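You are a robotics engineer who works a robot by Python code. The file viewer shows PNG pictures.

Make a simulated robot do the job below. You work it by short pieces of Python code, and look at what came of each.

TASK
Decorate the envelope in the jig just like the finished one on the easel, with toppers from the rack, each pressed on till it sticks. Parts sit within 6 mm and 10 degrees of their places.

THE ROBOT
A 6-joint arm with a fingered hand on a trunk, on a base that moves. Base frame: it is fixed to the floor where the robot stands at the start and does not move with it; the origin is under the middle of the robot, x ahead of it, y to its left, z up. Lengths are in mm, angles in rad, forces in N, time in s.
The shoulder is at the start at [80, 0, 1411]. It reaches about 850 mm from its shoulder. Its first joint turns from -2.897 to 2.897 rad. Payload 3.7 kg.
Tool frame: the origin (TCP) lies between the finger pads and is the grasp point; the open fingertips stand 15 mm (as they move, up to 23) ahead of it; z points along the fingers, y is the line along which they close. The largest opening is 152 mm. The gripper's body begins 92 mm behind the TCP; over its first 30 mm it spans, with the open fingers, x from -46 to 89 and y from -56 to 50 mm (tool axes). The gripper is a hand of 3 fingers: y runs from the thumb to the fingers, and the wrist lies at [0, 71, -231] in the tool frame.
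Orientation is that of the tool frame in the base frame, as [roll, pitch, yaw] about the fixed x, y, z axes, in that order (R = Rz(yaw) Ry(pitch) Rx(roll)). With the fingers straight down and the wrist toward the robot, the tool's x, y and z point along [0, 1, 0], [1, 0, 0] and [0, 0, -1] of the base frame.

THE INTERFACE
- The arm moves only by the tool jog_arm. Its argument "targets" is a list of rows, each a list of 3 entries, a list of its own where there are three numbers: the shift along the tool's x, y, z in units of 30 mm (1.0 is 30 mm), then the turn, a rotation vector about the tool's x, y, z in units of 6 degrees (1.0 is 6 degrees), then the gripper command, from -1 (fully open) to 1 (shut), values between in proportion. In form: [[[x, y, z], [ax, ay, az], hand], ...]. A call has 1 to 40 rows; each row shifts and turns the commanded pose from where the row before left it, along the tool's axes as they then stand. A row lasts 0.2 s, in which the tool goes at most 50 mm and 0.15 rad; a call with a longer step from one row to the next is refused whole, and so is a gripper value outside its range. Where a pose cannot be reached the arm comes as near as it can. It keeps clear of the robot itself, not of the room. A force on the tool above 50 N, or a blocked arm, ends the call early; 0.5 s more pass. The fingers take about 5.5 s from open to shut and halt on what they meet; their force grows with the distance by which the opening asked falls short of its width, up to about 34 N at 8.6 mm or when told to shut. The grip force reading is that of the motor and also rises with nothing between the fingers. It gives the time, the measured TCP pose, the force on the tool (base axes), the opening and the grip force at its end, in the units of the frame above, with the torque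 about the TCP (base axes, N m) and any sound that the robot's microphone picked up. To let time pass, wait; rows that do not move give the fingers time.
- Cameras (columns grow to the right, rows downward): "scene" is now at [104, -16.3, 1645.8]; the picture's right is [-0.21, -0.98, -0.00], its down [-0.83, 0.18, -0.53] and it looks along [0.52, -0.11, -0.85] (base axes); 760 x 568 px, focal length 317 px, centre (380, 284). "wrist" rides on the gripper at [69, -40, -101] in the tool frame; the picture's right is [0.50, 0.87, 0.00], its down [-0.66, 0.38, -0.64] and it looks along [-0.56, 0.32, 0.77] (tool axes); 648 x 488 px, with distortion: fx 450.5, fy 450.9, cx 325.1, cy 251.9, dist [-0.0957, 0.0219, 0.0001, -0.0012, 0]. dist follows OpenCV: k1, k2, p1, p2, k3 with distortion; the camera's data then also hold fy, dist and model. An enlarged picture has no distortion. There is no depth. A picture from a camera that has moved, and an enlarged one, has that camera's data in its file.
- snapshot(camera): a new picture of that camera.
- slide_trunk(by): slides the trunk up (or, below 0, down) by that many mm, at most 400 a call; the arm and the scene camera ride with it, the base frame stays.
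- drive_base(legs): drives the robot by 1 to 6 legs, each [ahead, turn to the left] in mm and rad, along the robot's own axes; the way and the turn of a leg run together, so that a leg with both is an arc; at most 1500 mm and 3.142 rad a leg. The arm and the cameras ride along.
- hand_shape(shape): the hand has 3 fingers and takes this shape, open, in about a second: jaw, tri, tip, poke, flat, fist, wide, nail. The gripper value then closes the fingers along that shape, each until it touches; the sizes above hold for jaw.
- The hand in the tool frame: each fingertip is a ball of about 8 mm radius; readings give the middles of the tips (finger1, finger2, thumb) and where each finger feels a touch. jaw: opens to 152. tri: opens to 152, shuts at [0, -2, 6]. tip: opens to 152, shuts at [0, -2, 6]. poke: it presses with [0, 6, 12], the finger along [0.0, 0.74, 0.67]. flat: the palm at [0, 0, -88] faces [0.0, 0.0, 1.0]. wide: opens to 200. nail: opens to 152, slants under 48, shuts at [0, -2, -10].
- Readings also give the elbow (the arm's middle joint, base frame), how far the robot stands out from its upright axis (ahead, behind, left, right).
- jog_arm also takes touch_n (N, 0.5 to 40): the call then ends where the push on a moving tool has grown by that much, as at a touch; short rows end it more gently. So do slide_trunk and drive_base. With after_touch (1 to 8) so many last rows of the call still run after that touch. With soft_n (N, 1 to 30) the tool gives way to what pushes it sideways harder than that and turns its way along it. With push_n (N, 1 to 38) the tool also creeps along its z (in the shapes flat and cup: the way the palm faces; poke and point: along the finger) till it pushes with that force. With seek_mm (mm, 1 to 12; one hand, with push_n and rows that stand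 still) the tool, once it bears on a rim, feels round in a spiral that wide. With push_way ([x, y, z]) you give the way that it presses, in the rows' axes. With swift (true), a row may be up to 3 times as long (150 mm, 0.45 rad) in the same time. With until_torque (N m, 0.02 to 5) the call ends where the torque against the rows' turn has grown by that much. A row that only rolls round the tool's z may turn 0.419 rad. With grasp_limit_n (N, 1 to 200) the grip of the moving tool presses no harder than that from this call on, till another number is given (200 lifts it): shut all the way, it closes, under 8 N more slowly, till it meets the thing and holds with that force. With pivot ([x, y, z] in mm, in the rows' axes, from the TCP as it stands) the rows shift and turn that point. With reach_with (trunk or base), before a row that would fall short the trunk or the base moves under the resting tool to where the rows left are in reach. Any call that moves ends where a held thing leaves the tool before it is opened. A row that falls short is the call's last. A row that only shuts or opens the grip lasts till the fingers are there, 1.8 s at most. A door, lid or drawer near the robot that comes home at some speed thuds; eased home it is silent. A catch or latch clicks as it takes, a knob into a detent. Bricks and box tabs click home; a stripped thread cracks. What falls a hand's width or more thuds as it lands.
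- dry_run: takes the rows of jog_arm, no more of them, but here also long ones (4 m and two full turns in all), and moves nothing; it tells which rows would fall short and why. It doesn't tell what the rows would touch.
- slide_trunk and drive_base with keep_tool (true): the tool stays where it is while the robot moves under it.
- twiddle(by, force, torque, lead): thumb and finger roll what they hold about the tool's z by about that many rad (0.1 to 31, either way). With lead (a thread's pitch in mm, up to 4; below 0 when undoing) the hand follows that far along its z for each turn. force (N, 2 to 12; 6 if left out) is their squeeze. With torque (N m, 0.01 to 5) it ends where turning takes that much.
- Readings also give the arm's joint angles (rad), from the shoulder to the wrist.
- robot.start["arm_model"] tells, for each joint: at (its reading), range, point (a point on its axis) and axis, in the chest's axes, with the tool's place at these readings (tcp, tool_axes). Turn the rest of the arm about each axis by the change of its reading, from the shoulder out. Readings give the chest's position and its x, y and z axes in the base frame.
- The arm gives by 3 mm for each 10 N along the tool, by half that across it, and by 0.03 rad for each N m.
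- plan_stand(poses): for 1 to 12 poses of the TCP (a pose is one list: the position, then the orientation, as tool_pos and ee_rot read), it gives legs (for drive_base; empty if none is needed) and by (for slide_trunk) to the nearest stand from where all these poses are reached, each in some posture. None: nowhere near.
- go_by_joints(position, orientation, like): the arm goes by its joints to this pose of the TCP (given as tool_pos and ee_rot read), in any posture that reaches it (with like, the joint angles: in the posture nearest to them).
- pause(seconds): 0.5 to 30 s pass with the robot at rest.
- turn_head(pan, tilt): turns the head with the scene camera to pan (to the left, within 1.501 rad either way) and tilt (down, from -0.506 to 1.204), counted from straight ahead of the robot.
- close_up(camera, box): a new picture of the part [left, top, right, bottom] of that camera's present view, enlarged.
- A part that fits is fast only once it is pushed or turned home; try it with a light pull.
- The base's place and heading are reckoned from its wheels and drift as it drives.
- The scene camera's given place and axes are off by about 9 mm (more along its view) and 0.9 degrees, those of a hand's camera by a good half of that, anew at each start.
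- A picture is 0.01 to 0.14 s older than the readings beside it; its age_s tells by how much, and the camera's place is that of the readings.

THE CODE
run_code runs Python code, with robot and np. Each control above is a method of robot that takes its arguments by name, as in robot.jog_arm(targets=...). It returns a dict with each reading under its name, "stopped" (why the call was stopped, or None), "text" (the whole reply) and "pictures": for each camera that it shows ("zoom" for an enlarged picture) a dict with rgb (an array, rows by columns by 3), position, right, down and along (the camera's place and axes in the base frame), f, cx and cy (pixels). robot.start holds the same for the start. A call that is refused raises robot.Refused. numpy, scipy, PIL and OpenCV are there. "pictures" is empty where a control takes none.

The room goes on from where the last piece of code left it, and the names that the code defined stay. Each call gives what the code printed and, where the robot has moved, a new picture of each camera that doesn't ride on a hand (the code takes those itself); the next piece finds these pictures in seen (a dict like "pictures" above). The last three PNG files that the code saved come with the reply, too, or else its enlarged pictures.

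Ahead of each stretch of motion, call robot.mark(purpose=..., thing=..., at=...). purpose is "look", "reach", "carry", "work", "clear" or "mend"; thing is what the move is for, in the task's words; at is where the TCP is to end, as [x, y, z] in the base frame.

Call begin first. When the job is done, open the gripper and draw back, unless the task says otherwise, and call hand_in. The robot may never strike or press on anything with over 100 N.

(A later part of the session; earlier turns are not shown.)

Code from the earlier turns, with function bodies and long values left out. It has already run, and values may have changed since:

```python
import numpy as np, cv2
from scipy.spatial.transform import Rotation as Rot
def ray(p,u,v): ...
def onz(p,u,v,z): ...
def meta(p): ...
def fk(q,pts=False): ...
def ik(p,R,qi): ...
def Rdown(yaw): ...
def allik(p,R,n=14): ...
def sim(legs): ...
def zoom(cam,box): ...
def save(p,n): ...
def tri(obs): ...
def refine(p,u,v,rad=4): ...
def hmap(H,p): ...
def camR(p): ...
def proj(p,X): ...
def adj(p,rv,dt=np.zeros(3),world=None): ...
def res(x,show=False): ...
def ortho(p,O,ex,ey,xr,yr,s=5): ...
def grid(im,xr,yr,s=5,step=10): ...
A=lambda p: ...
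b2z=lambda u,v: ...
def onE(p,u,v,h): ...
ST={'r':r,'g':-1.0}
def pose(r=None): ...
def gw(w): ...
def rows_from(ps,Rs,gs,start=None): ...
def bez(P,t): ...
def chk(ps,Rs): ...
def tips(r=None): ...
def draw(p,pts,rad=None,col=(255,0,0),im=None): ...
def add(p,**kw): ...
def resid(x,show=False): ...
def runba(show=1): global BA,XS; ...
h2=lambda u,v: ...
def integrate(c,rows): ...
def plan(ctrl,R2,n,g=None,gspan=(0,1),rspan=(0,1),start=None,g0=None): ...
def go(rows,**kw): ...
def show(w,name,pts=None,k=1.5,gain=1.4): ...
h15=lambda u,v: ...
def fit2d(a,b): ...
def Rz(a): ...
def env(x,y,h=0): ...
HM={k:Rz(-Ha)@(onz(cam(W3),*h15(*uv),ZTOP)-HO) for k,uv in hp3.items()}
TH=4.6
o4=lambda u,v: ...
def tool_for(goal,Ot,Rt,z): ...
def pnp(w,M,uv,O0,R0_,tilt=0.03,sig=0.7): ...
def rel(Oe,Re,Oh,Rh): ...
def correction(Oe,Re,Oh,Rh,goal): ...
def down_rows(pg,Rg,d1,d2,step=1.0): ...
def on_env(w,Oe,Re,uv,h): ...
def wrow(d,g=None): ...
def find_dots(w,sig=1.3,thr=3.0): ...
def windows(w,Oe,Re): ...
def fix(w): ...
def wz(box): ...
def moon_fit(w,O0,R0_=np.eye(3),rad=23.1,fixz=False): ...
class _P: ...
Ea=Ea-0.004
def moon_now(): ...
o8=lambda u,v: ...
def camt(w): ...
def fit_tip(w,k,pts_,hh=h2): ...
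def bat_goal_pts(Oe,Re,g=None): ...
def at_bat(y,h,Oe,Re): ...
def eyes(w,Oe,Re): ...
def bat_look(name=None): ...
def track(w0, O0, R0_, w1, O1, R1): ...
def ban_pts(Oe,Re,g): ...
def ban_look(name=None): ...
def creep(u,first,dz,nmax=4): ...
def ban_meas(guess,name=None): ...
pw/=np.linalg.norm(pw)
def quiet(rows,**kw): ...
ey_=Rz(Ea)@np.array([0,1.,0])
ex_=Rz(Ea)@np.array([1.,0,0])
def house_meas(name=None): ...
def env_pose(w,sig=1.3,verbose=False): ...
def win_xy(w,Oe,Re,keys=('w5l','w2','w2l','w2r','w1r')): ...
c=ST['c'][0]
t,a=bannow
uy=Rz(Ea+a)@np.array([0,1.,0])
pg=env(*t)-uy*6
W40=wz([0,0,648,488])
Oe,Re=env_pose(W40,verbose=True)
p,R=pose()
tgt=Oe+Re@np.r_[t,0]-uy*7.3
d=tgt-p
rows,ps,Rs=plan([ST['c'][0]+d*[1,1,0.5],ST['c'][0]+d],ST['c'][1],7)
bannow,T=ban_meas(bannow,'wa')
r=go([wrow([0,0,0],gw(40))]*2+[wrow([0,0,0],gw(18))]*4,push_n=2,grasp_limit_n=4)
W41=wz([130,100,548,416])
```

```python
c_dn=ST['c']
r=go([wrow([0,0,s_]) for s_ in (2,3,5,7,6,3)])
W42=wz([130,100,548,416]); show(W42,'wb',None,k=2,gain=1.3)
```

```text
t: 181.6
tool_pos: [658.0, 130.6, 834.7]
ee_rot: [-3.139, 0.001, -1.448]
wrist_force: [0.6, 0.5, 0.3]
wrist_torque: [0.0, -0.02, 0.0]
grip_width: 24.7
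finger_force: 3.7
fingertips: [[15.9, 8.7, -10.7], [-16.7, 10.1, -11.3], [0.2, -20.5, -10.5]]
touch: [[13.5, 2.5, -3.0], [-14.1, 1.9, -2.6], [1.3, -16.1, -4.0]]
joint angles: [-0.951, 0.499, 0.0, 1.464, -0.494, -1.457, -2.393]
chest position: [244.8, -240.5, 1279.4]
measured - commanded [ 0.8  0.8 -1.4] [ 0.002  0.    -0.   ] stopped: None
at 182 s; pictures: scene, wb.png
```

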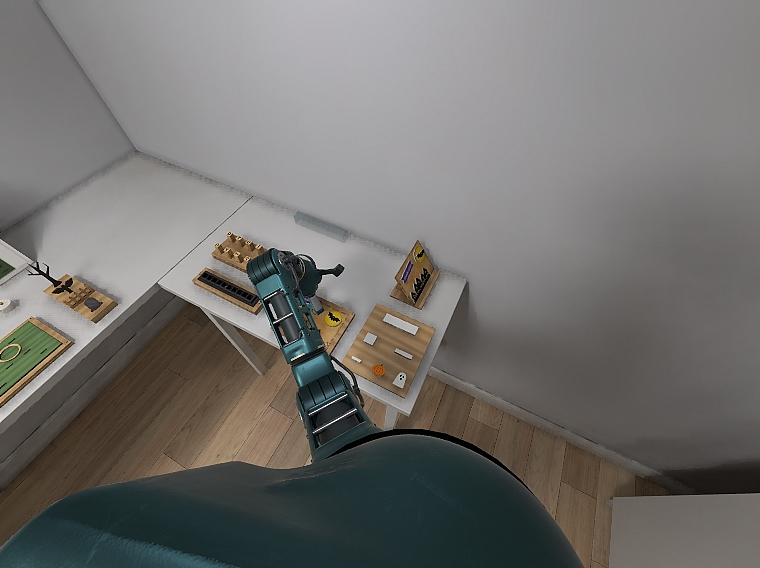

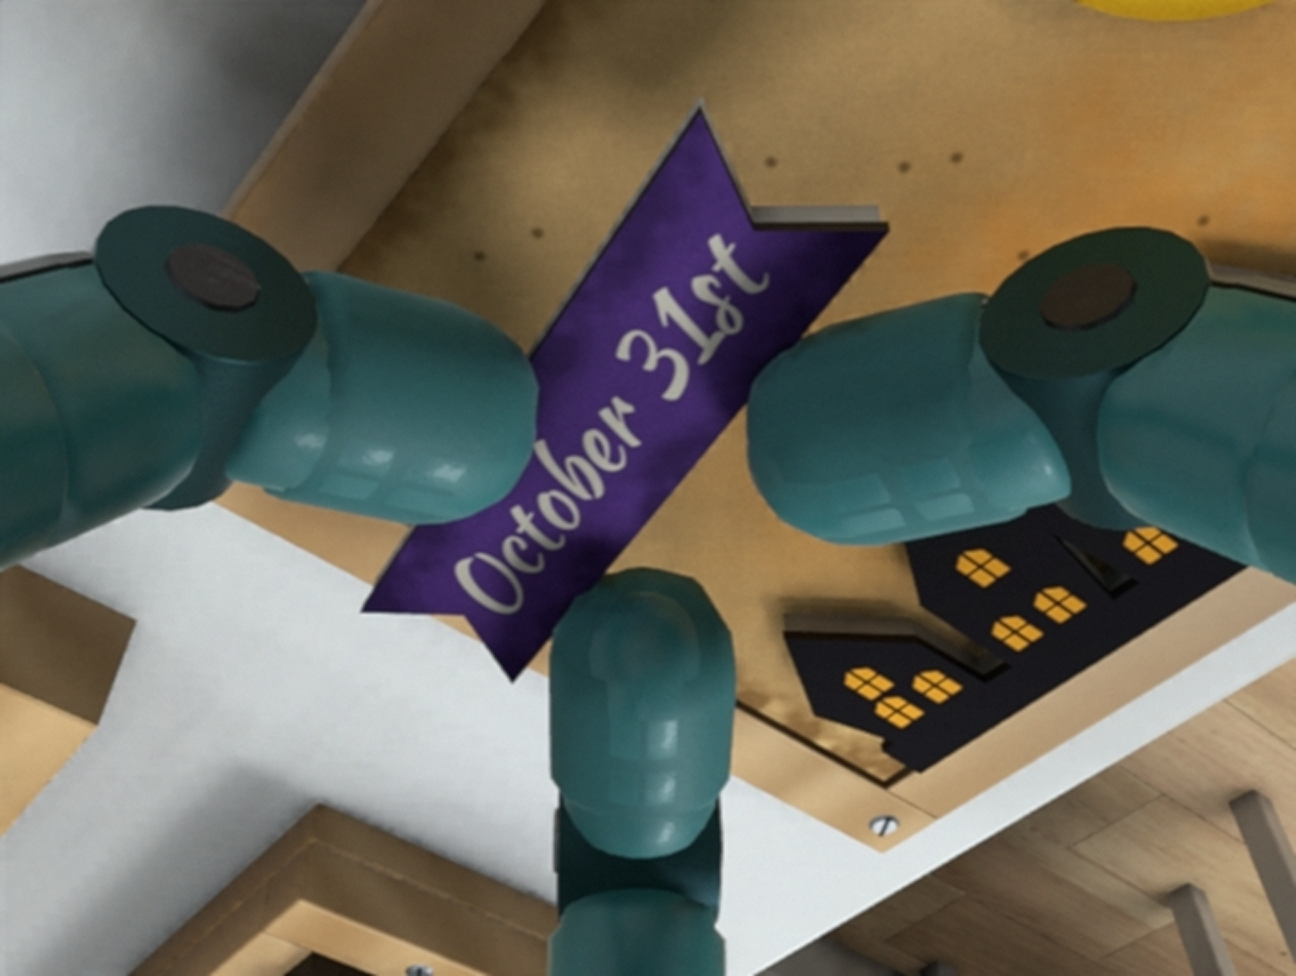

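```python
pg=c_dn[0]+[0,-0.3,1.6]
rows,ps,Rs=plan([pg],ST['c'][1],7)
r=go(rows+[wrow([0,0,0])])
r=go([wrow([0,0,0],gw(w_)) for w_ in (28,33,33)])
bannow,T=ban_meas(bannow,'wa')
```

```text
t: 183.3
tool_pos: [656.7, 131.0, 812.0]
ee_rot: [-3.139, 0.001, -1.45]
wrist_force: [-0.3, 0.0, 0.2]
wrist_torque: [0.01, -0.01, 0.0]
grip_width: 24.7
finger_force: 3.8
fingertips: [[15.9, 8.7, -10.7], [-16.7, 10.1, -11.3], [0.2, -20.5, -10.5]]
touch: [[14.1, 2.1, -3.4], [-13.7, 2.3, -3.4], [0.9, -16.2, -3.7]]
joint angles: [-0.953, 0.482, 0.0, 1.4, -0.501, -1.388, -2.351]
chest position: [244.5, -240.7, 1279.5]
measured - commanded [-0.5  1.5  0.3] [ 0.002  0.    -0.002] stopped: None
t: 184.5
tool_pos: [656.6, 131.3, 810.4]
ee_rot: [-3.141, -0.001, -1.448]
wrist_force: [-0.3, -0.3, 0.5]
mean force: [0.17, 0.02, 0.41]
wrist_torque: [-0.01, 0.0, -0.01]
grip_width: 32.5
finger_force: 0.0
fingertips: [[20.7, 11.9, -9.6], [-21.0, 12.2, -9.9], [-0.2, -24.2, -9.9]]
joint angles: [-0.953, 0.482, 0.0, 1.398, -0.501, -1.386, -2.351]
chest position: [244.8, -240.6, 1279.4]
measured - commanded [-0.6  1.8 -1.3] [-0.     0.002 -0.   ] stopped: None
BANNER [-30.7   31.83] 7.99 tips [[20.6, -19.1, 4.2], [-21.1, -19.1, 4.5], [0.0, 17.1, 4.4]]
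at 185 s; pictures: scene, wa.png
```

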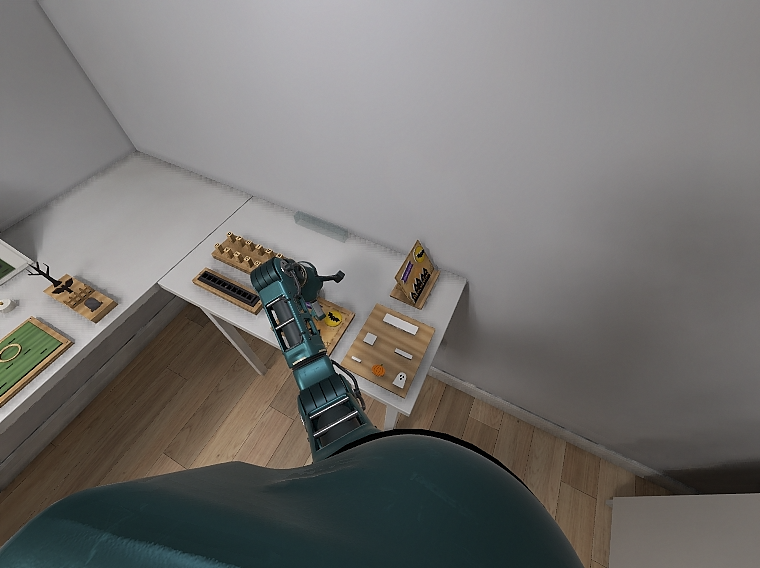

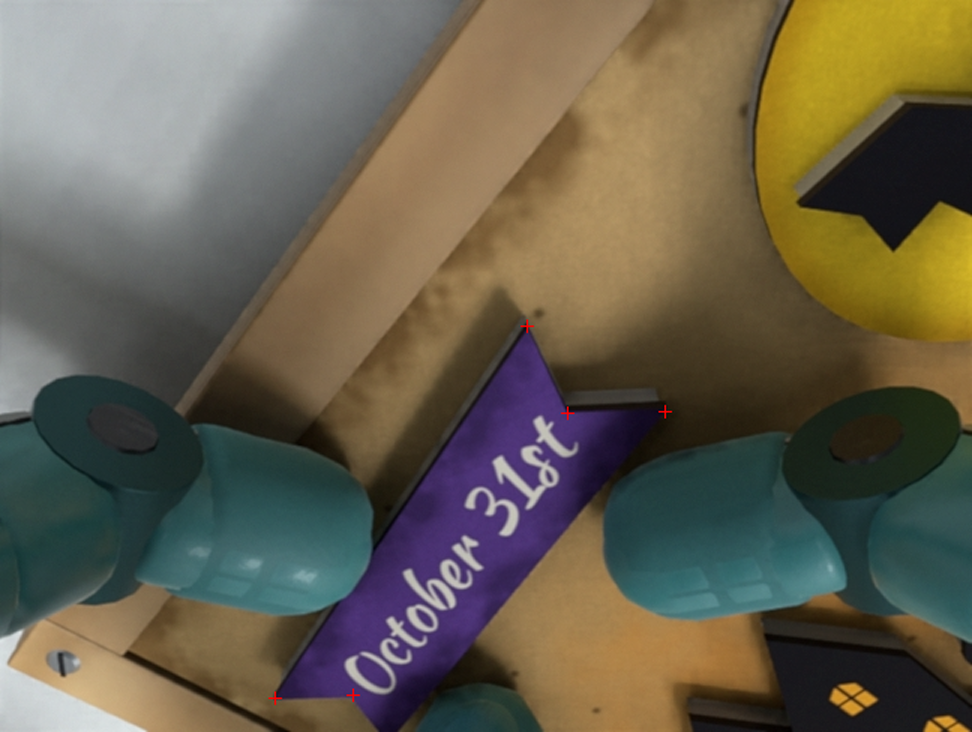

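```python
ST['c']=(ST['c'][0]+[-0.3,1.3,-0.7],ST['c'][1]); c_rel=ST['c']; c=ST['c'][0]
THB=np.array([0,-25.7,-2.0]); Rg=Rz(Ea+a+np.pi/2)@Rot.from_rotvec([0,np.radians(4),0]).as_matrix()@Rdown(-np.pi/2)
cp=c+ST['c'][1]@THB-uy*18.6+[0,0,5.0]; pp=cp-Rg@THB; print(cp,pp)
robot.mark(purpose='work',thing='October 31st banner topper',at=pp.tolist())
rows,ps,Rs=plan([c+[0,0,20],pp+[0,0,9],pp],Rg,8,rspan=(0.2,0.9))
r=go(rows); cpre=ST['c']
r=go([wrow([0,0,0])]*18,push_n=14,push_way=(ST['c'][1].T@pw).tolist(),grasp_limit_n=200)
_,T=ban_meas(bannow,'wa')
```

```text
[663.95502926 131.56054083 818.06662337] [638.39159096 128.25000283 817.86423664]
t: 186.6
tool_pos: [638.1, 128.6, 817.4]
ee_rot: [3.065, 0.0, -1.439]
wrist_force: [-0.2, 0.8, 0.1]
wrist_torque: [0.03, -0.01, -0.02]
grip_width: 32.5
finger_force: 0.0
fingertips: [[20.7, 11.9, -9.6], [-21.0, 12.2, -9.9], [-0.2, -24.2, -9.9]]
joint angles: [-0.953, 0.483, 0.0, 1.44, -0.442, -1.475, -2.386]
chest position: [244.8, -240.5, 1279.4]
measured - commanded [-0.3  0.3 -0.5] [-0.001  0.007  0.003] stopped: None
t: 190.3
tool_pos: [639.0, 129.1, 815.1]
ee_rot: [3.087, 0.008, -1.441]
wrist_force: [-0.2, -0.7, 14.6]
mean force: [1.24, -0.82, 13.22]
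wrist_torque: [0.04, -0.35, -0.01]
grip_width: 34.5
finger_force: 0.0
fingertips: [[20.7, 11.9, -9.6], [-21.0, 12.2, -9.9], [-0.2, -24.2, -9.9]]
touch: [-, -, [0.4, -25.1, -1.7]]
joint angles: [-0.958, 0.476, 0.0, 1.438, -0.454, -1.452, -2.372]
chest position: [243.6, -243.3, 1282.6]
measured - commanded [ 0.6  0.8 -2.8] [ 0.01  -0.014  0.001] stopped: None
BANNER [-30.72  32.  ] 7.74 tips [[21.8, -36.4, 10.0], [-19.9, -36.7, 10.7], [0.8, -0.3, 8.4]]
at 190 s; pictures: scene, wa.png
```

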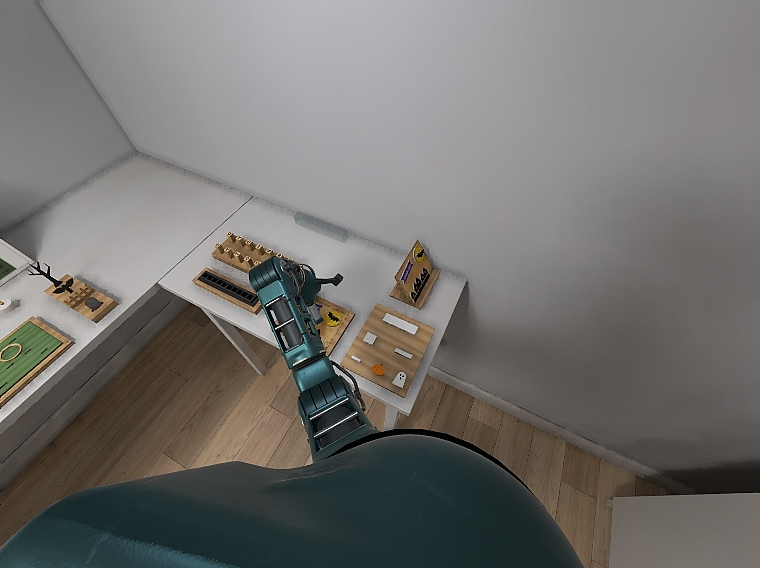

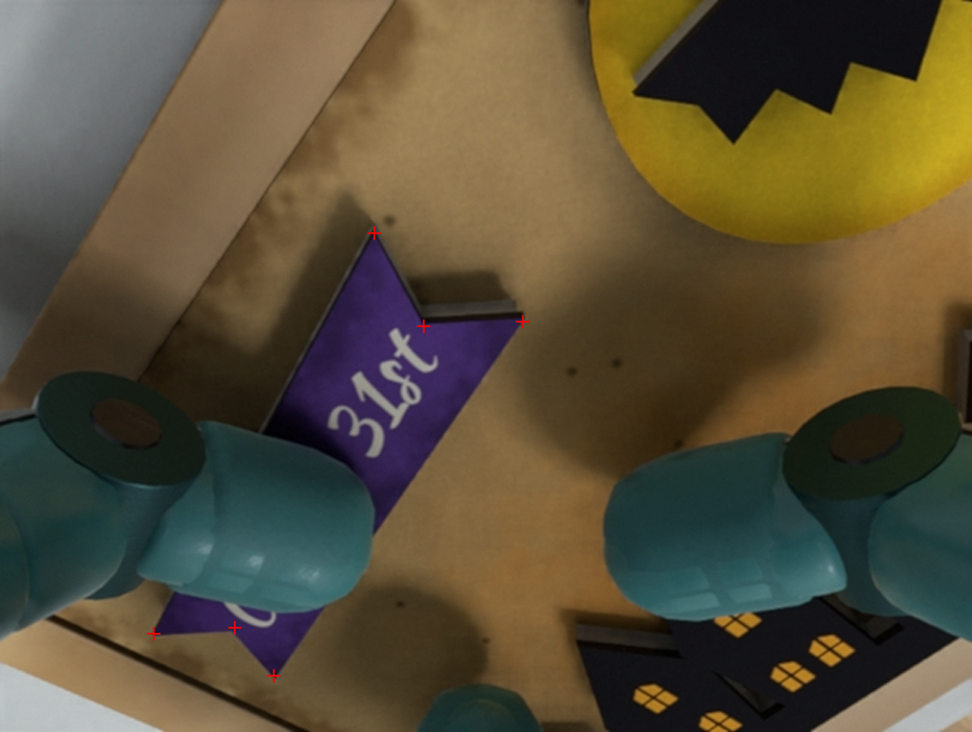

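```python
ST['c']=(cpre[0]+pw*11.5,cpre[1])
up=[wrow(-pw*s_) for s_ in (4,6,6)]; cu=integrate(ST['c'],up); pg=c_rel[0]-uy*1.0+[0,0,2.2]
rows,ps,Rs=plan([cu[0]+[0,0,6],pg+[0,0,10],pg],c_rel[1],6,start=cu)
r=go(up+rows); b0,T=ban_meas(bannow,'wa')
```

```text
t: 192.5
tool_pos: [656.1, 130.9, 814.3]
ee_rot: [-3.139, 0.006, -1.448]
wrist_force: [0.4, 0.0, -0.8]
wrist_torque: [-0.01, -0.04, 0.01]
grip_width: 34.0
finger_force: 0.1
fingertips: [[20.7, 11.9, -9.6], [-21.0, 12.2, -9.9], [0.2, -24.9, -8.6]]
joint angles: [-0.953, 0.476, 0.0, 1.417, -0.497, -1.395, -2.356]
chest position: [243.8, -242.1, 1280.6]
measured - commanded [0.2 0.2 1.1] [ 0.007  0.001 -0.   ] stopped: None
BANNER [-30.7   31.83] 8.24 tips [[21.2, -20.0, 7.3], [-20.5, -19.8, 7.7], [1.1, 17.0, 6.2]]
at 193 s; pictures: scene, wa.png
```

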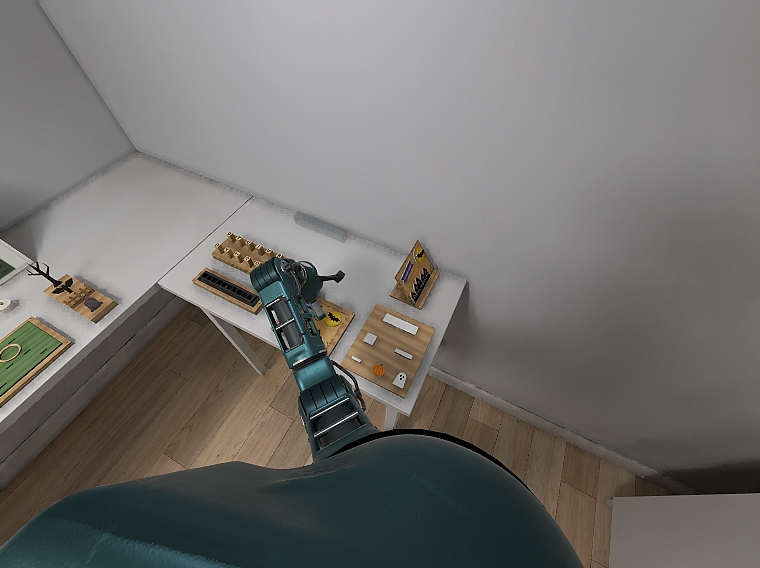

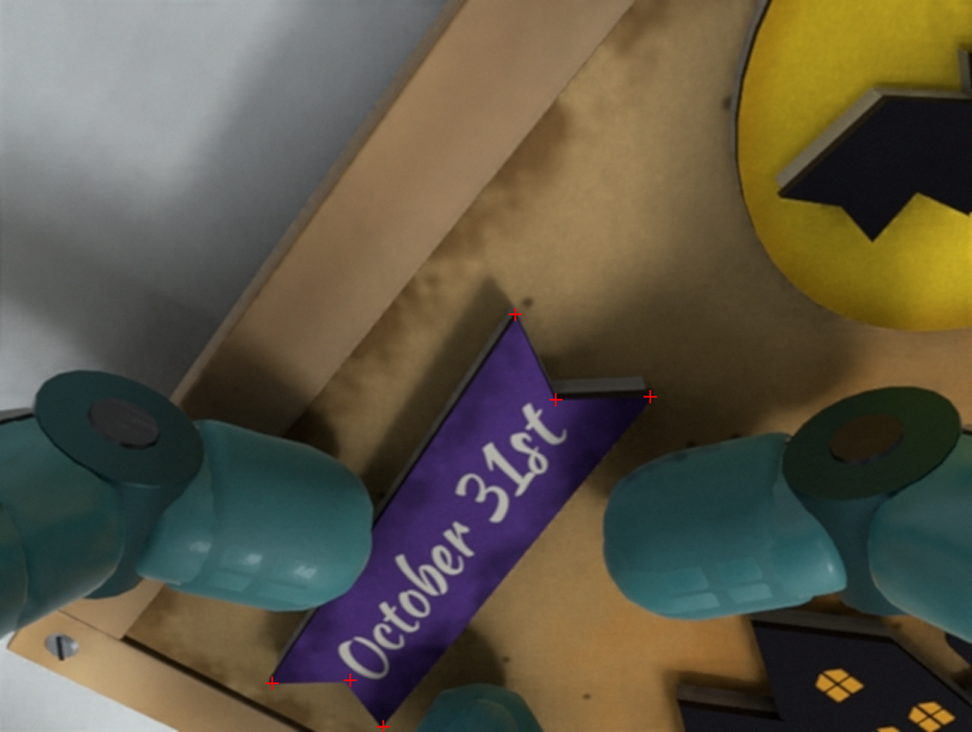

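```python
r=quiet([wrow(-uy*0.4+[0,0,-1.1])]*2+[wrow([0,0,0])],grasp_limit_n=1); b0,T=ban_meas(bannow)
r=go([wrow([0,0,0],gw(26))]*6,grasp_limit_n=1); b1,T=ban_meas(bannow,'wb')
```

```text
t 193.2 [654.8, 130.0, 813.0] mean None touch None  []
BANNER [-30.7   31.83] 7.99 tips [[21.2, -21.0, 5.7], [-20.5, -20.9, 6.1], [1.0, 16.0, 4.6]]
t: 195.6
tool_pos: [655.3, 130.0, 813.2]
ee_rot: [-3.139, 0.006, -1.448]
wrist_force: [1.0, 1.2, 1.0]
mean force: [0.22, 0.18, 0.01]
wrist_torque: [0.0, 0.04, 0.02]
grip_width: 26.9
finger_force: 0.0
fingertips: [[18.0, 11.2, -10.0], [-19.1, 10.9, -10.3], [0.2, -21.1, -9.6]]
touch: [-, -, [-0.1, -16.7, -2.9]]
joint angles: [-0.955, 0.475, 0.0, 1.417, -0.499, -1.391, -2.354]
chest position: [244.1, -242.1, 1280.6]
measured - commanded [ 0.2 -0.6  2.2] [ 0.007  0.001 -0.   ] stopped: None
BANNER [-30.86  31.81] 7.74 tips [[18.7, -18.9, 6.5], [-18.4, -18.4, 6.8], [1.0, 13.5, 6.0]]
at 196 s; pictures: scene, wb.png
```

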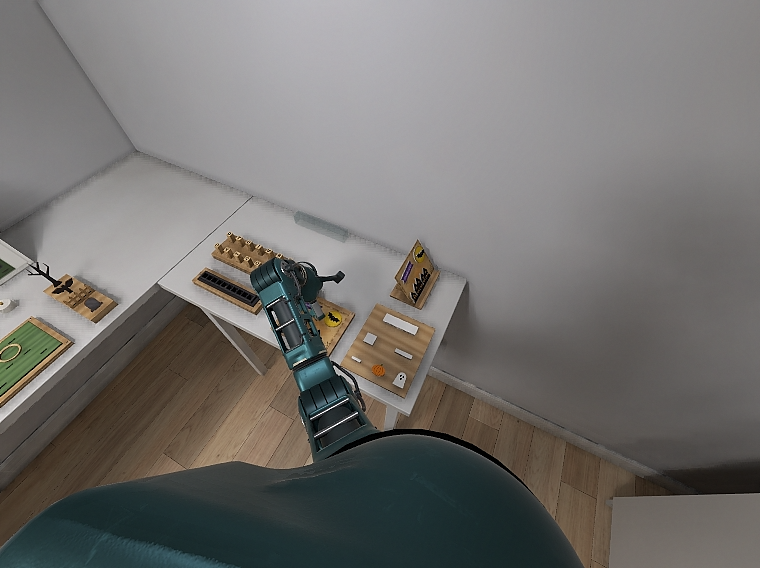

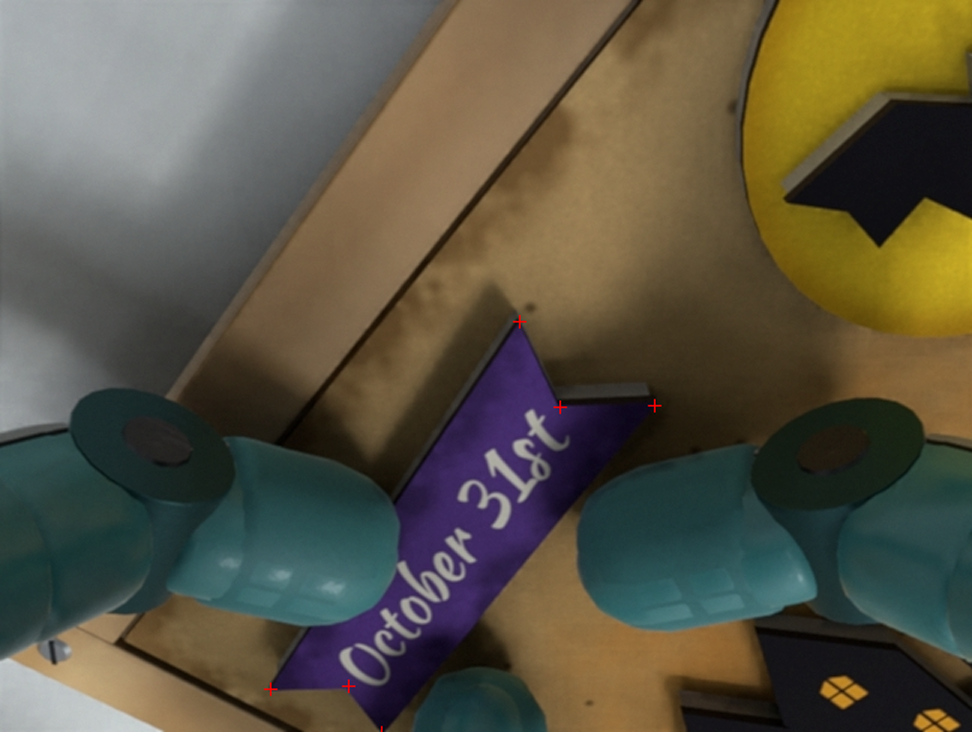

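```python
bannow=b1
robot.mark(purpose='clear',thing='October 31st banner topper',at=(pose()[0]+[0,0,15]).tolist())
r=quiet([wrow([0,0,0],gw(37))])
ST['c']=(ST['c'][0]+[0.2,-0.3,1.8],Rot.from_rotvec([0.006,0,0]).as_matrix()@ST['c'][1]); c=ST['c'][0]
w=wz([0,0,648,488]); Oe,Re=env_pose(w,verbose=True); q=np.array(win_xy(w,Oe,Re)); print(q); hn=np.array([-11.9,-53.5])
pg=Oe+Re@np.r_[hn+[13.2,6.0],0]; pg[2]=817.5
robot.mark(purpose='mend',thing='houses topper',at=[pg[0],pg[1],811.])
rows,ps,Rs=plan([c+[0,0,22],pg+[0,0,16],pg],Rdown(Ea),9,g=gw(47.5),gspan=(0.15,0.6),rspan=(0.2,0.9))
r=go(rows)
def house_meas(name=None,keys=('w5l','w4','w4l','w4r','w3r','w3l','w2r','w2l')):
    w=wz([0,0,648,488]); Oe,Re=env_pose(w,verbose=True); q=np.array(win_xy(w,Oe,Re,keys)); M=np.array([HM[k][:2] for k in keys]); t,a,s_=fit2d(M,q+M)
    T=((tips()-Oe)@Re-np.r_[t,TH])@Rz(a); print('HOUSES',t.round(2),round(np.degrees(a),2),round(s_,3),'tips',T.round(1).tolist())
    if name: show(w,name,np.array([Oe+Re@(Rz(a)@v+np.r_[t,TH]) for v in HM.values()]),k=2,gain=1.3)
    return (t,a),T,w
hnow,T,w=house_meas('wa')
```

```text
t 196.3 [654.8, 130.0, 812.8] mean [0.27, 0.08, 0.38] touch None  []
dots [np.int64(2), np.int64(3), np.int64(7)] 0.16
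[[-14.46 -50.03]
 [-11.72 -53.56]
 [-11.98 -53.59]
 [-11.95 -53.55]
 [-11.95 -53.6 ]]
t: 198.6
tool_pos: [582.6, 99.7, 817.3]
ee_rot: [3.141, -0.007, -1.579]
wrist_force: [-0.2, 0.6, -0.5]
wrist_torque: [-0.03, -0.01, 0.02]
grip_width: 48.0
finger_force: 0.1
fingertips: [[28.4, 15.0, -10.0], [-28.0, 16.3, -9.9], [-0.8, -31.7, -9.7]]
joint angles: [-1.075, 0.321, 0.0, 1.689, -0.604, -1.627, -2.222]
chest position: [244.1, -242.0, 1280.6]
measured - commanded [-0.8 -0.4 -0.2] [-0.007  0.001 -0.002] stopped: None
dots [np.int64(7), np.int64(8), np.int64(9), np.int64(12), np.int64(20), np.int64(23)] 0.2
HOUSES [-12.21 -53.37] -0.64 0.994 tips [[42.8, -9.0, 11.4], [-13.5, -10.8, 10.9], [13.3, 37.4, 10.8]]
at 199 s; pictures: scene, wa.png
```

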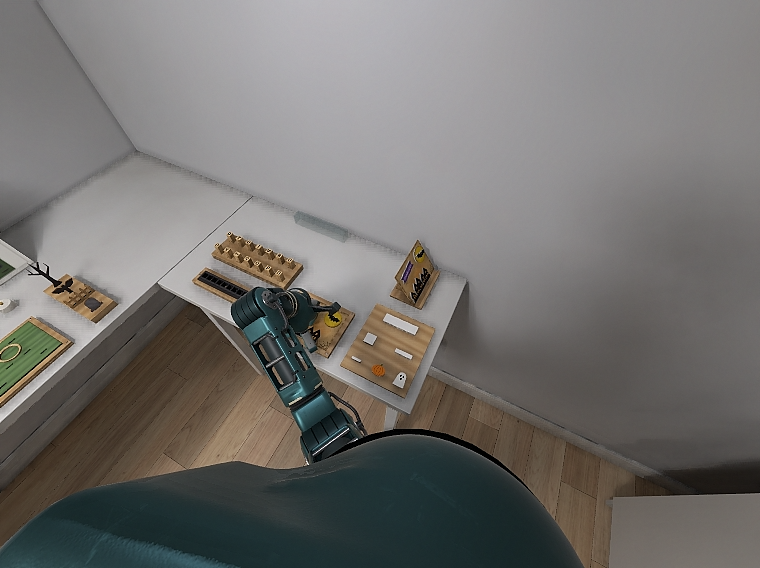

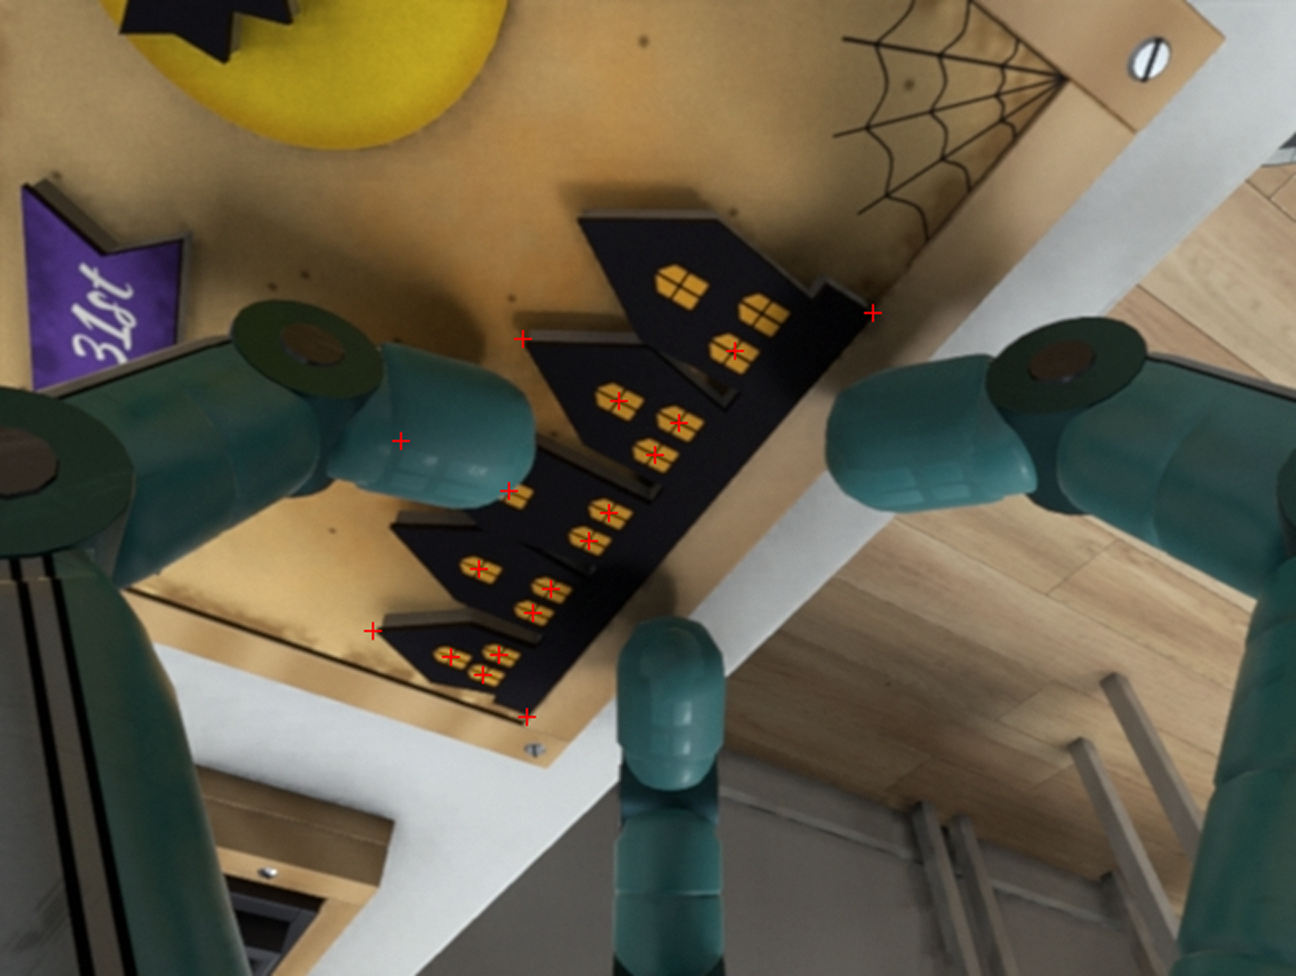

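```python
r=go([wrow([0.1,0,-2])]*2+[wrow([0,0,-1.2])]*5,touch_n=2.5)
hnow,T,w=house_meas()
if T[:,2].mean()<6.8:
    r=go([wrow([0,0,0],gw(32))]*5,push_n=2,grasp_limit_n=4)
hn2,T,w=house_meas('wa')
```

```text
t: 200.4
tool_pos: [584.3, 100.4, 811.0]
ee_rot: [3.14, -0.007, -1.579]
wrist_force: [1.0, 0.7, 0.9]
wrist_torque: [0.08, 0.05, -0.03]
grip_width: 48.0
finger_force: 0.0
fingertips: [[28.4, 15.0, -10.0], [-27.7, 16.4, -10.1], [-0.8, -31.7, -9.7]]
touch: [-, [-23.7, 10.8, -1.9], -]
joint angles: [-1.077, 0.316, 0.0, 1.67, -0.602, -1.606, -2.21]
chest position: [243.8, -242.1, 1280.6]
stopped in row 7: the force on the tool changed by as much as was asked; the commanded pose now lies on the row's line, as far along as the tool got
measured - commanded [0.7 0.3 3.5] [-0.007  0.002 -0.002] stopped: stopped in row 7: the force on the tool changed by as much as was asked; the commanded pose now lies on the row's line, as far along as the tool got
dots [np.int64(2), np.int64(7), np.int64(9), np.int64(12), np.int64(20)] 0.22
HOUSES [-12.4  -53.46] -0.49 0.997 tips [[42.4, -9.0, 4.7], [-13.7, -10.8, 4.5], [12.9, 37.5, 4.0]]
t: 202.1
tool_pos: [584.2, 100.4, 810.5]
ee_rot: [3.141, -0.005, -1.577]
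wrist_force: [-0.5, -0.5, 3.0]
mean force: [-0.11, -0.08, 1.96]
wrist_torque: [0.0, -0.05, -0.01]
grip_width: 39.0
finger_force: 4.3
fingertips: [[23.3, 13.2, -10.3], [-23.5, 12.9, -9.7], [0.1, -29.2, -9.4]]
touch: [[21.7, 7.8, -2.4], [-20.9, 6.0, -2.7], [0.8, -23.1, -2.5]]
joint angles: [-1.079, 0.316, 0.0, 1.669, -0.606, -1.604, -2.206]
chest position: [243.6, -242.3, 1280.7]
measured - commanded [-0.1  0.  -0.5] [ 0.002 -0.001  0.002] stopped: None
dots [np.int64(2), np.int64(7), np.int64(8), np.int64(12), np.int64(20), np.int64(23)] 0.19
HOUSES [-12.35 -54.15] 0.29 0.998 tips [[37.2, -7.8, 4.6], [-9.6, -7.2, 3.7], [14.3, 34.8, 3.4]]
at 202 s; pictures: scene, wa.png
```

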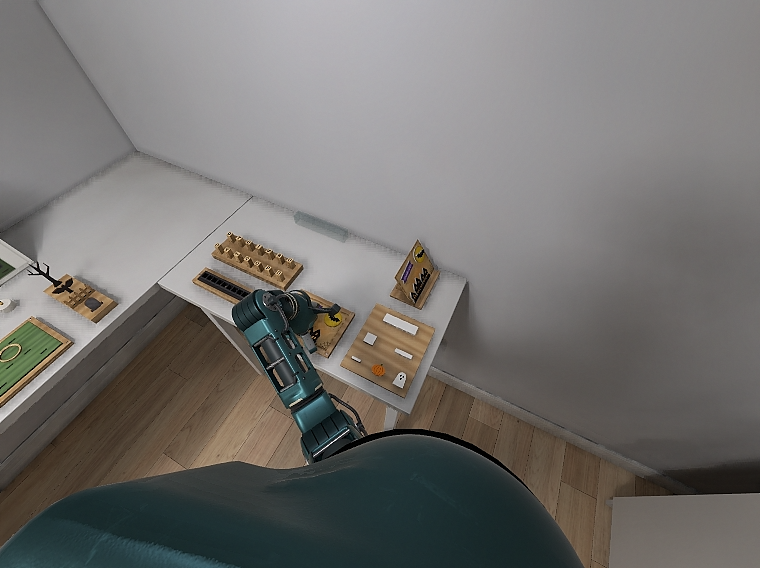

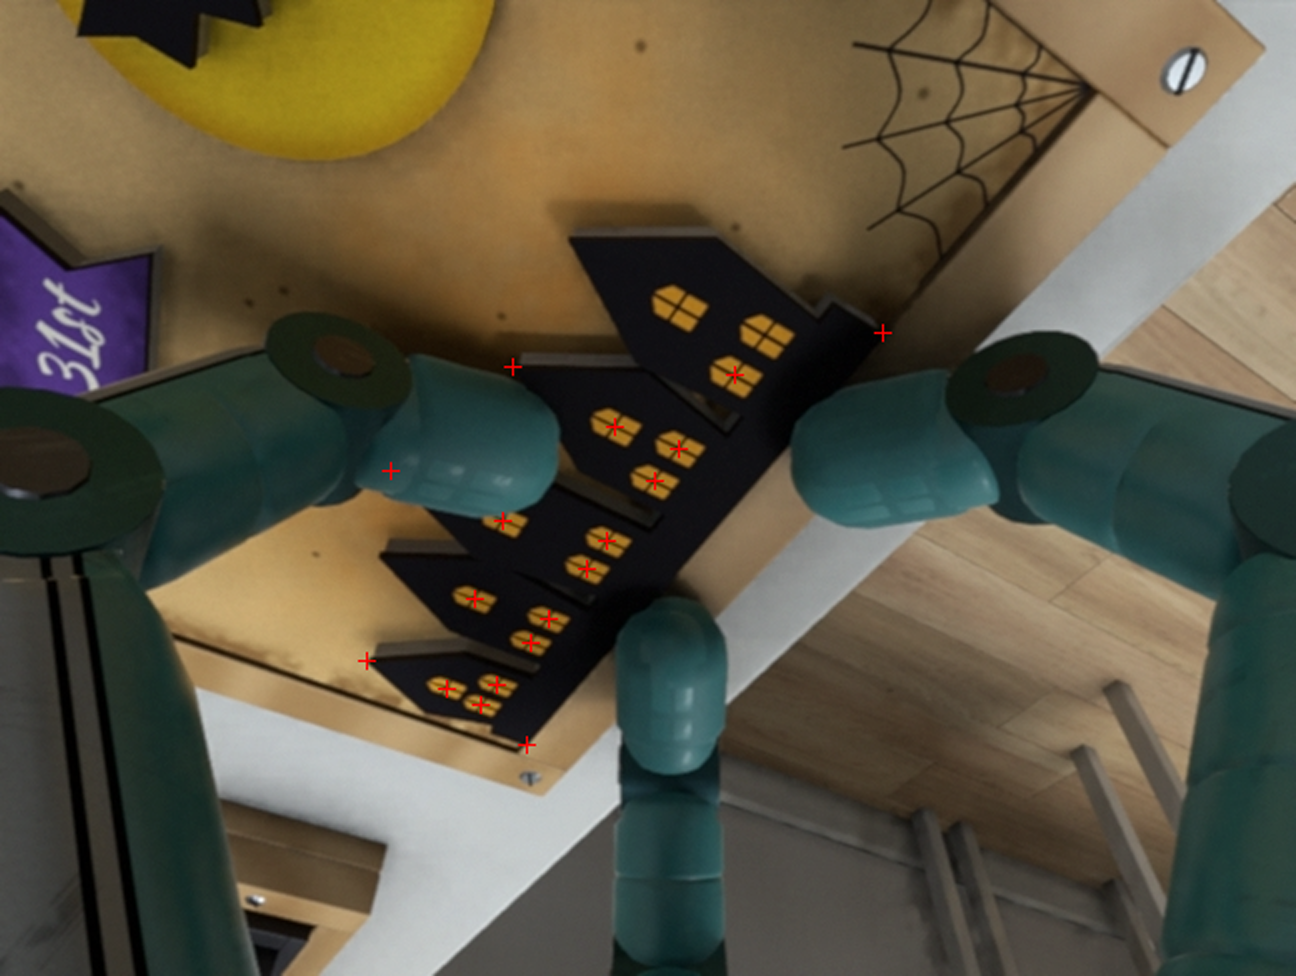

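```python
p_dn=pose()[0]; ST['c']=(ST['c'][0]-[0,0,1.5],ST['c'][1])
r=go([wrow([x_,0,s_]) for x_,s_ in ((0,2),(0,3.5),(0.3,5.5),(0.7,7),(1,6),(1,3))])
w=wz([0,0,648,488]); show(w,'wb',None,k=1.5,gain=1.3)
if not r['stopped']:
    pg=p_dn+[3.6,0.3,1.2]; pg[2]-=0.5*(pose()[0][2]-ST['c'][0][2])
    rows,ps,Rs=plan([pg+[0,0,12],pg],ST['c'][1],7)
    r=go(rows+[wrow([0,0,0])])
    r=go([wrow([0,0,0],gw(w_)) for w_ in (43,47.5,47.5)])
    hnow,T,w=house_meas('wa')
```

```text
t: 203.7
tool_pos: [586.8, 100.8, 836.0]
ee_rot: [3.14, -0.005, -1.577]
wrist_force: [-0.6, 0.5, 0.2]
wrist_torque: [-0.02, -0.01, 0.0]
grip_width: 37.7
finger_force: 3.4
fingertips: [[23.3, 13.2, -10.3], [-23.3, 13.6, -9.9], [0.2, -28.7, -8.9]]
touch: [[21.3, 5.9, -2.6], [-21.0, 5.4, -1.7], [1.1, -23.1, -1.3]]
joint angles: [-1.07, 0.342, 0.0, 1.73, -0.604, -1.674, -2.262]
chest position: [243.9, -242.0, 1280.6]
measured - commanded [-0.4  0.4  0. ] [ 0.     0.001 -0.   ] stopped: None
t: 205.8
tool_pos: [586.9, 101.1, 812.1]
ee_rot: [3.14, -0.005, -1.577]
wrist_force: [-0.3, 0.0, -0.2]
wrist_torque: [0.01, 0.01, -0.01]
grip_width: 38.0
finger_force: 2.9
fingertips: [[23.3, 13.2, -10.3], [-23.3, 13.6, -9.9], [-0.1, -27.7, -9.7]]
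touch: [[20.5, 6.0, -3.1], [-20.8, 7.0, -2.8], [0.3, -22.7, -3.7]]
joint angles: [-1.07, 0.323, 0.0, 1.663, -0.6, -1.604, -2.215]
chest position: [243.9, -242.0, 1280.6]
measured - commanded [-0.9  0.4  0.4] [ 0.     0.001 -0.   ] stopped: None
t: 206.9
tool_pos: [586.8, 101.0, 812.0]
ee_rot: [3.14, -0.005, -1.577]
wrist_force: [-0.7, -0.2, 0.1]
mean force: [-0.1, -0.11, 0.21]
wrist_torque: [-0.01, -0.01, 0.01]
grip_width: 48.0
finger_force: 0.1
fingertips: [[27.0, 16.3, -10.2], [-27.5, 16.2, -9.5], [-0.3, -31.7, -10.7]]
joint angles: [-1.07, 0.323, 0.0, 1.663, -0.6, -1.604, -2.215]
chest position: [243.9, -242.0, 1280.6]
measured - commanded [-1.   0.3  0.3] [ 0.     0.001 -0.   ] stopped: None
dots [np.int64(6), np.int64(7), np.int64(9), np.int64(12), np.int64(20), np.int64(23)] 0.14
HOUSES [-12.49 -50.76] 0.8 0.996 tips [[40.6, -11.2, 5.8], [-13.9, -10.4, 4.6], [13.9, 37.1, 6.0]]
at 207 s; pictures: scene, wb.png, wa.png
```

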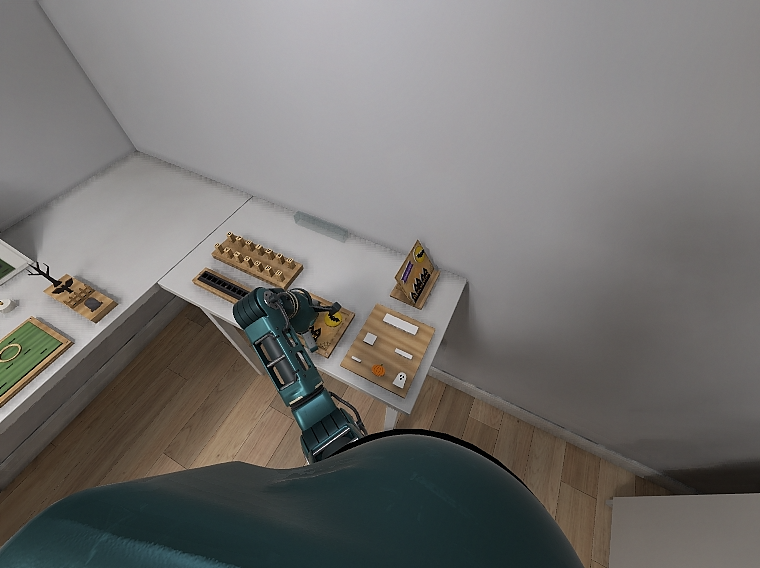

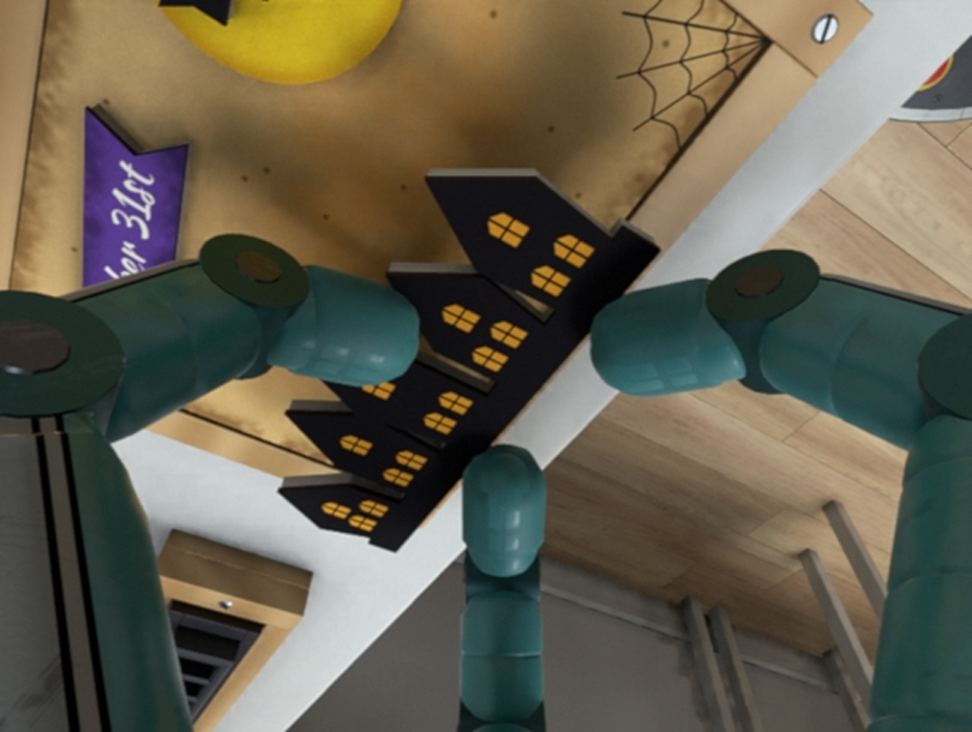

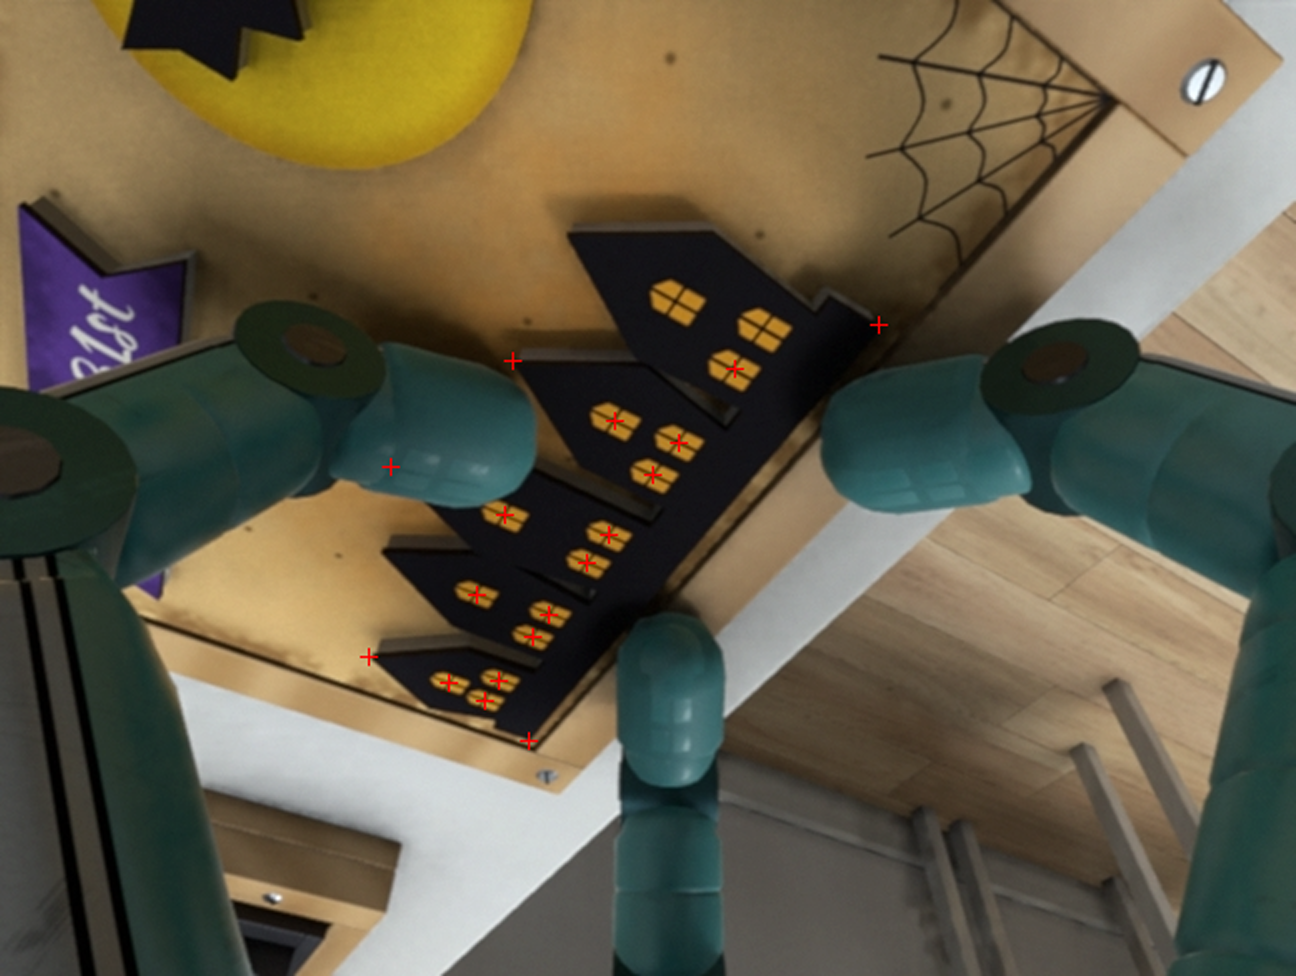

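```python
ST['c']=(ST['c'][0]+[-0.6,0.3,0.2],ST['c'][1]); c_rel=ST['c']; c=ST['c'][0]
THB=np.array([0,-33.0,-2.0]); Rg=Rz(Ea+np.pi/2)@Rot.from_rotvec([0,np.radians(3),0]).as_matrix()@Rdown(-np.pi/2)
cp=c+ST['c'][1]@THB-ey_*19.5-ex_*14.0; cp[2]=817.6; pp=cp-Rg@THB
robot.mark(purpose='work',thing='houses topper',at=pp.tolist())
rows,ps,Rs=plan([c+[0,0,22],pp+[0,0,9],pp],Rg,8,rspan=(0.2,0.9))
r=go(rows); cpre=ST['c']; pw=np.array([-0.04,-0.08,-1.]); pw/=np.linalg.norm(pw)
r=go([wrow([0,0,0])]*18,push_n=15,push_way=(ST['c'][1].T@pw).tolist(),grasp_limit_n=200)
_,T,w=house_meas('wa',keys=('w5l','w4r','w4l','w2l','w1l'))
ST['c']=(cpre[0]+pw*11.0,cpre[1])
up=[wrow(-pw*s_) for s_ in (4,6,6)]; cu=integrate(ST['c'],up); pg=c_rel[0]+ey_*0.3-ex_*0.5+[0,0,4.5]
rows,ps,Rs=plan([cu[0]+[0,0,6],pg+[0,0,8],pg],c_rel[1],6,start=cu)
r=go(up+rows); h0,T,w=house_meas('wb')
```

```text
t: 208.8
tool_pos: [566.4, 114.4, 817.7]
ee_rot: [3.09, 0.002, -1.576]
wrist_force: [0.0, 0.4, -0.3]
wrist_torque: [0.0, 0.0, 0.01]
grip_width: 48.1
finger_force: 0.0
fingertips: [[28.5, 16.5, -10.0], [-27.5, 16.2, -9.5], [-0.3, -31.7, -10.7]]
joint angles: [-1.103, 0.347, 0.0, 1.66, -0.571, -1.662, -2.194]
chest position: [243.8, -242.1, 1280.6]
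measured - commanded [-1.3 -0.7  0.4] [ 0.002 -0.001  0.001] stopped: None
t: 212.6
tool_pos: [566.2, 113.9, 816.5]
ee_rot: [3.112, 0.008, -1.576]
wrist_force: [-1.1, -0.3, 16.2]
mean force: [0.54, -0.5, 14.43]
wrist_torque: [-0.01, -0.44, -0.03]
grip_width: 47.8
finger_force: 0.1
fingertips: [[28.5, 16.5, -10.0], [-27.5, 16.2, -9.5], [0.1, -32.3, -9.0]]
touch: [-, -, [1.4, -30.2, -2.0]]
joint angles: [-1.108, 0.339, 0.0, 1.658, -0.585, -1.641, -2.182]
chest position: [242.8, -243.3, 1281.3]
measured - commanded [-1.5 -1.2 -0.8] [ 0.008 -0.023  0.001] stopped: None
dots [np.int64(8), np.int64(9), np.int64(11), np.int64(12), np.int64(23)] 0.15
HOUSES [-12.44 -50.61] 0.72 0.995 tips [[28.9, -31.0, 9.5], [-27.1, -30.0, 9.4], [1.1, 18.1, 7.3]]
t: 214.9
tool_pos: [587.0, 100.2, 818.2]
ee_rot: [3.138, -0.009, -1.575]
wrist_force: [0.1, -0.3, -0.8]
wrist_torque: [-0.01, 0.02, 0.01]
grip_width: 48.5
finger_force: 0.0
fingertips: [[28.5, 16.5, -10.0], [-27.5, 16.2, -9.5], [0.1, -32.3, -9.0]]
joint angles: [-1.068, 0.328, 0.0, 1.681, -0.6, -1.621, -2.229]
chest position: [243.1, -243.3, 1280.5]
measured - commanded [-0.5 -1.3  1.8] [-0.004  0.003  0.002] stopped: None
dots [np.int64(7), np.int64(8), np.int64(9), np.int64(11), np.int64(20), np.int64(23)] 0.15
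HOUSES [-12.57 -50.63] 0.55 0.996 tips [[42.7, -11.5, 12.6], [-13.3, -10.7, 11.6], [14.7, 37.5, 11.2]]
at 215 s; pictures: scene, wa.png, wb.png
```

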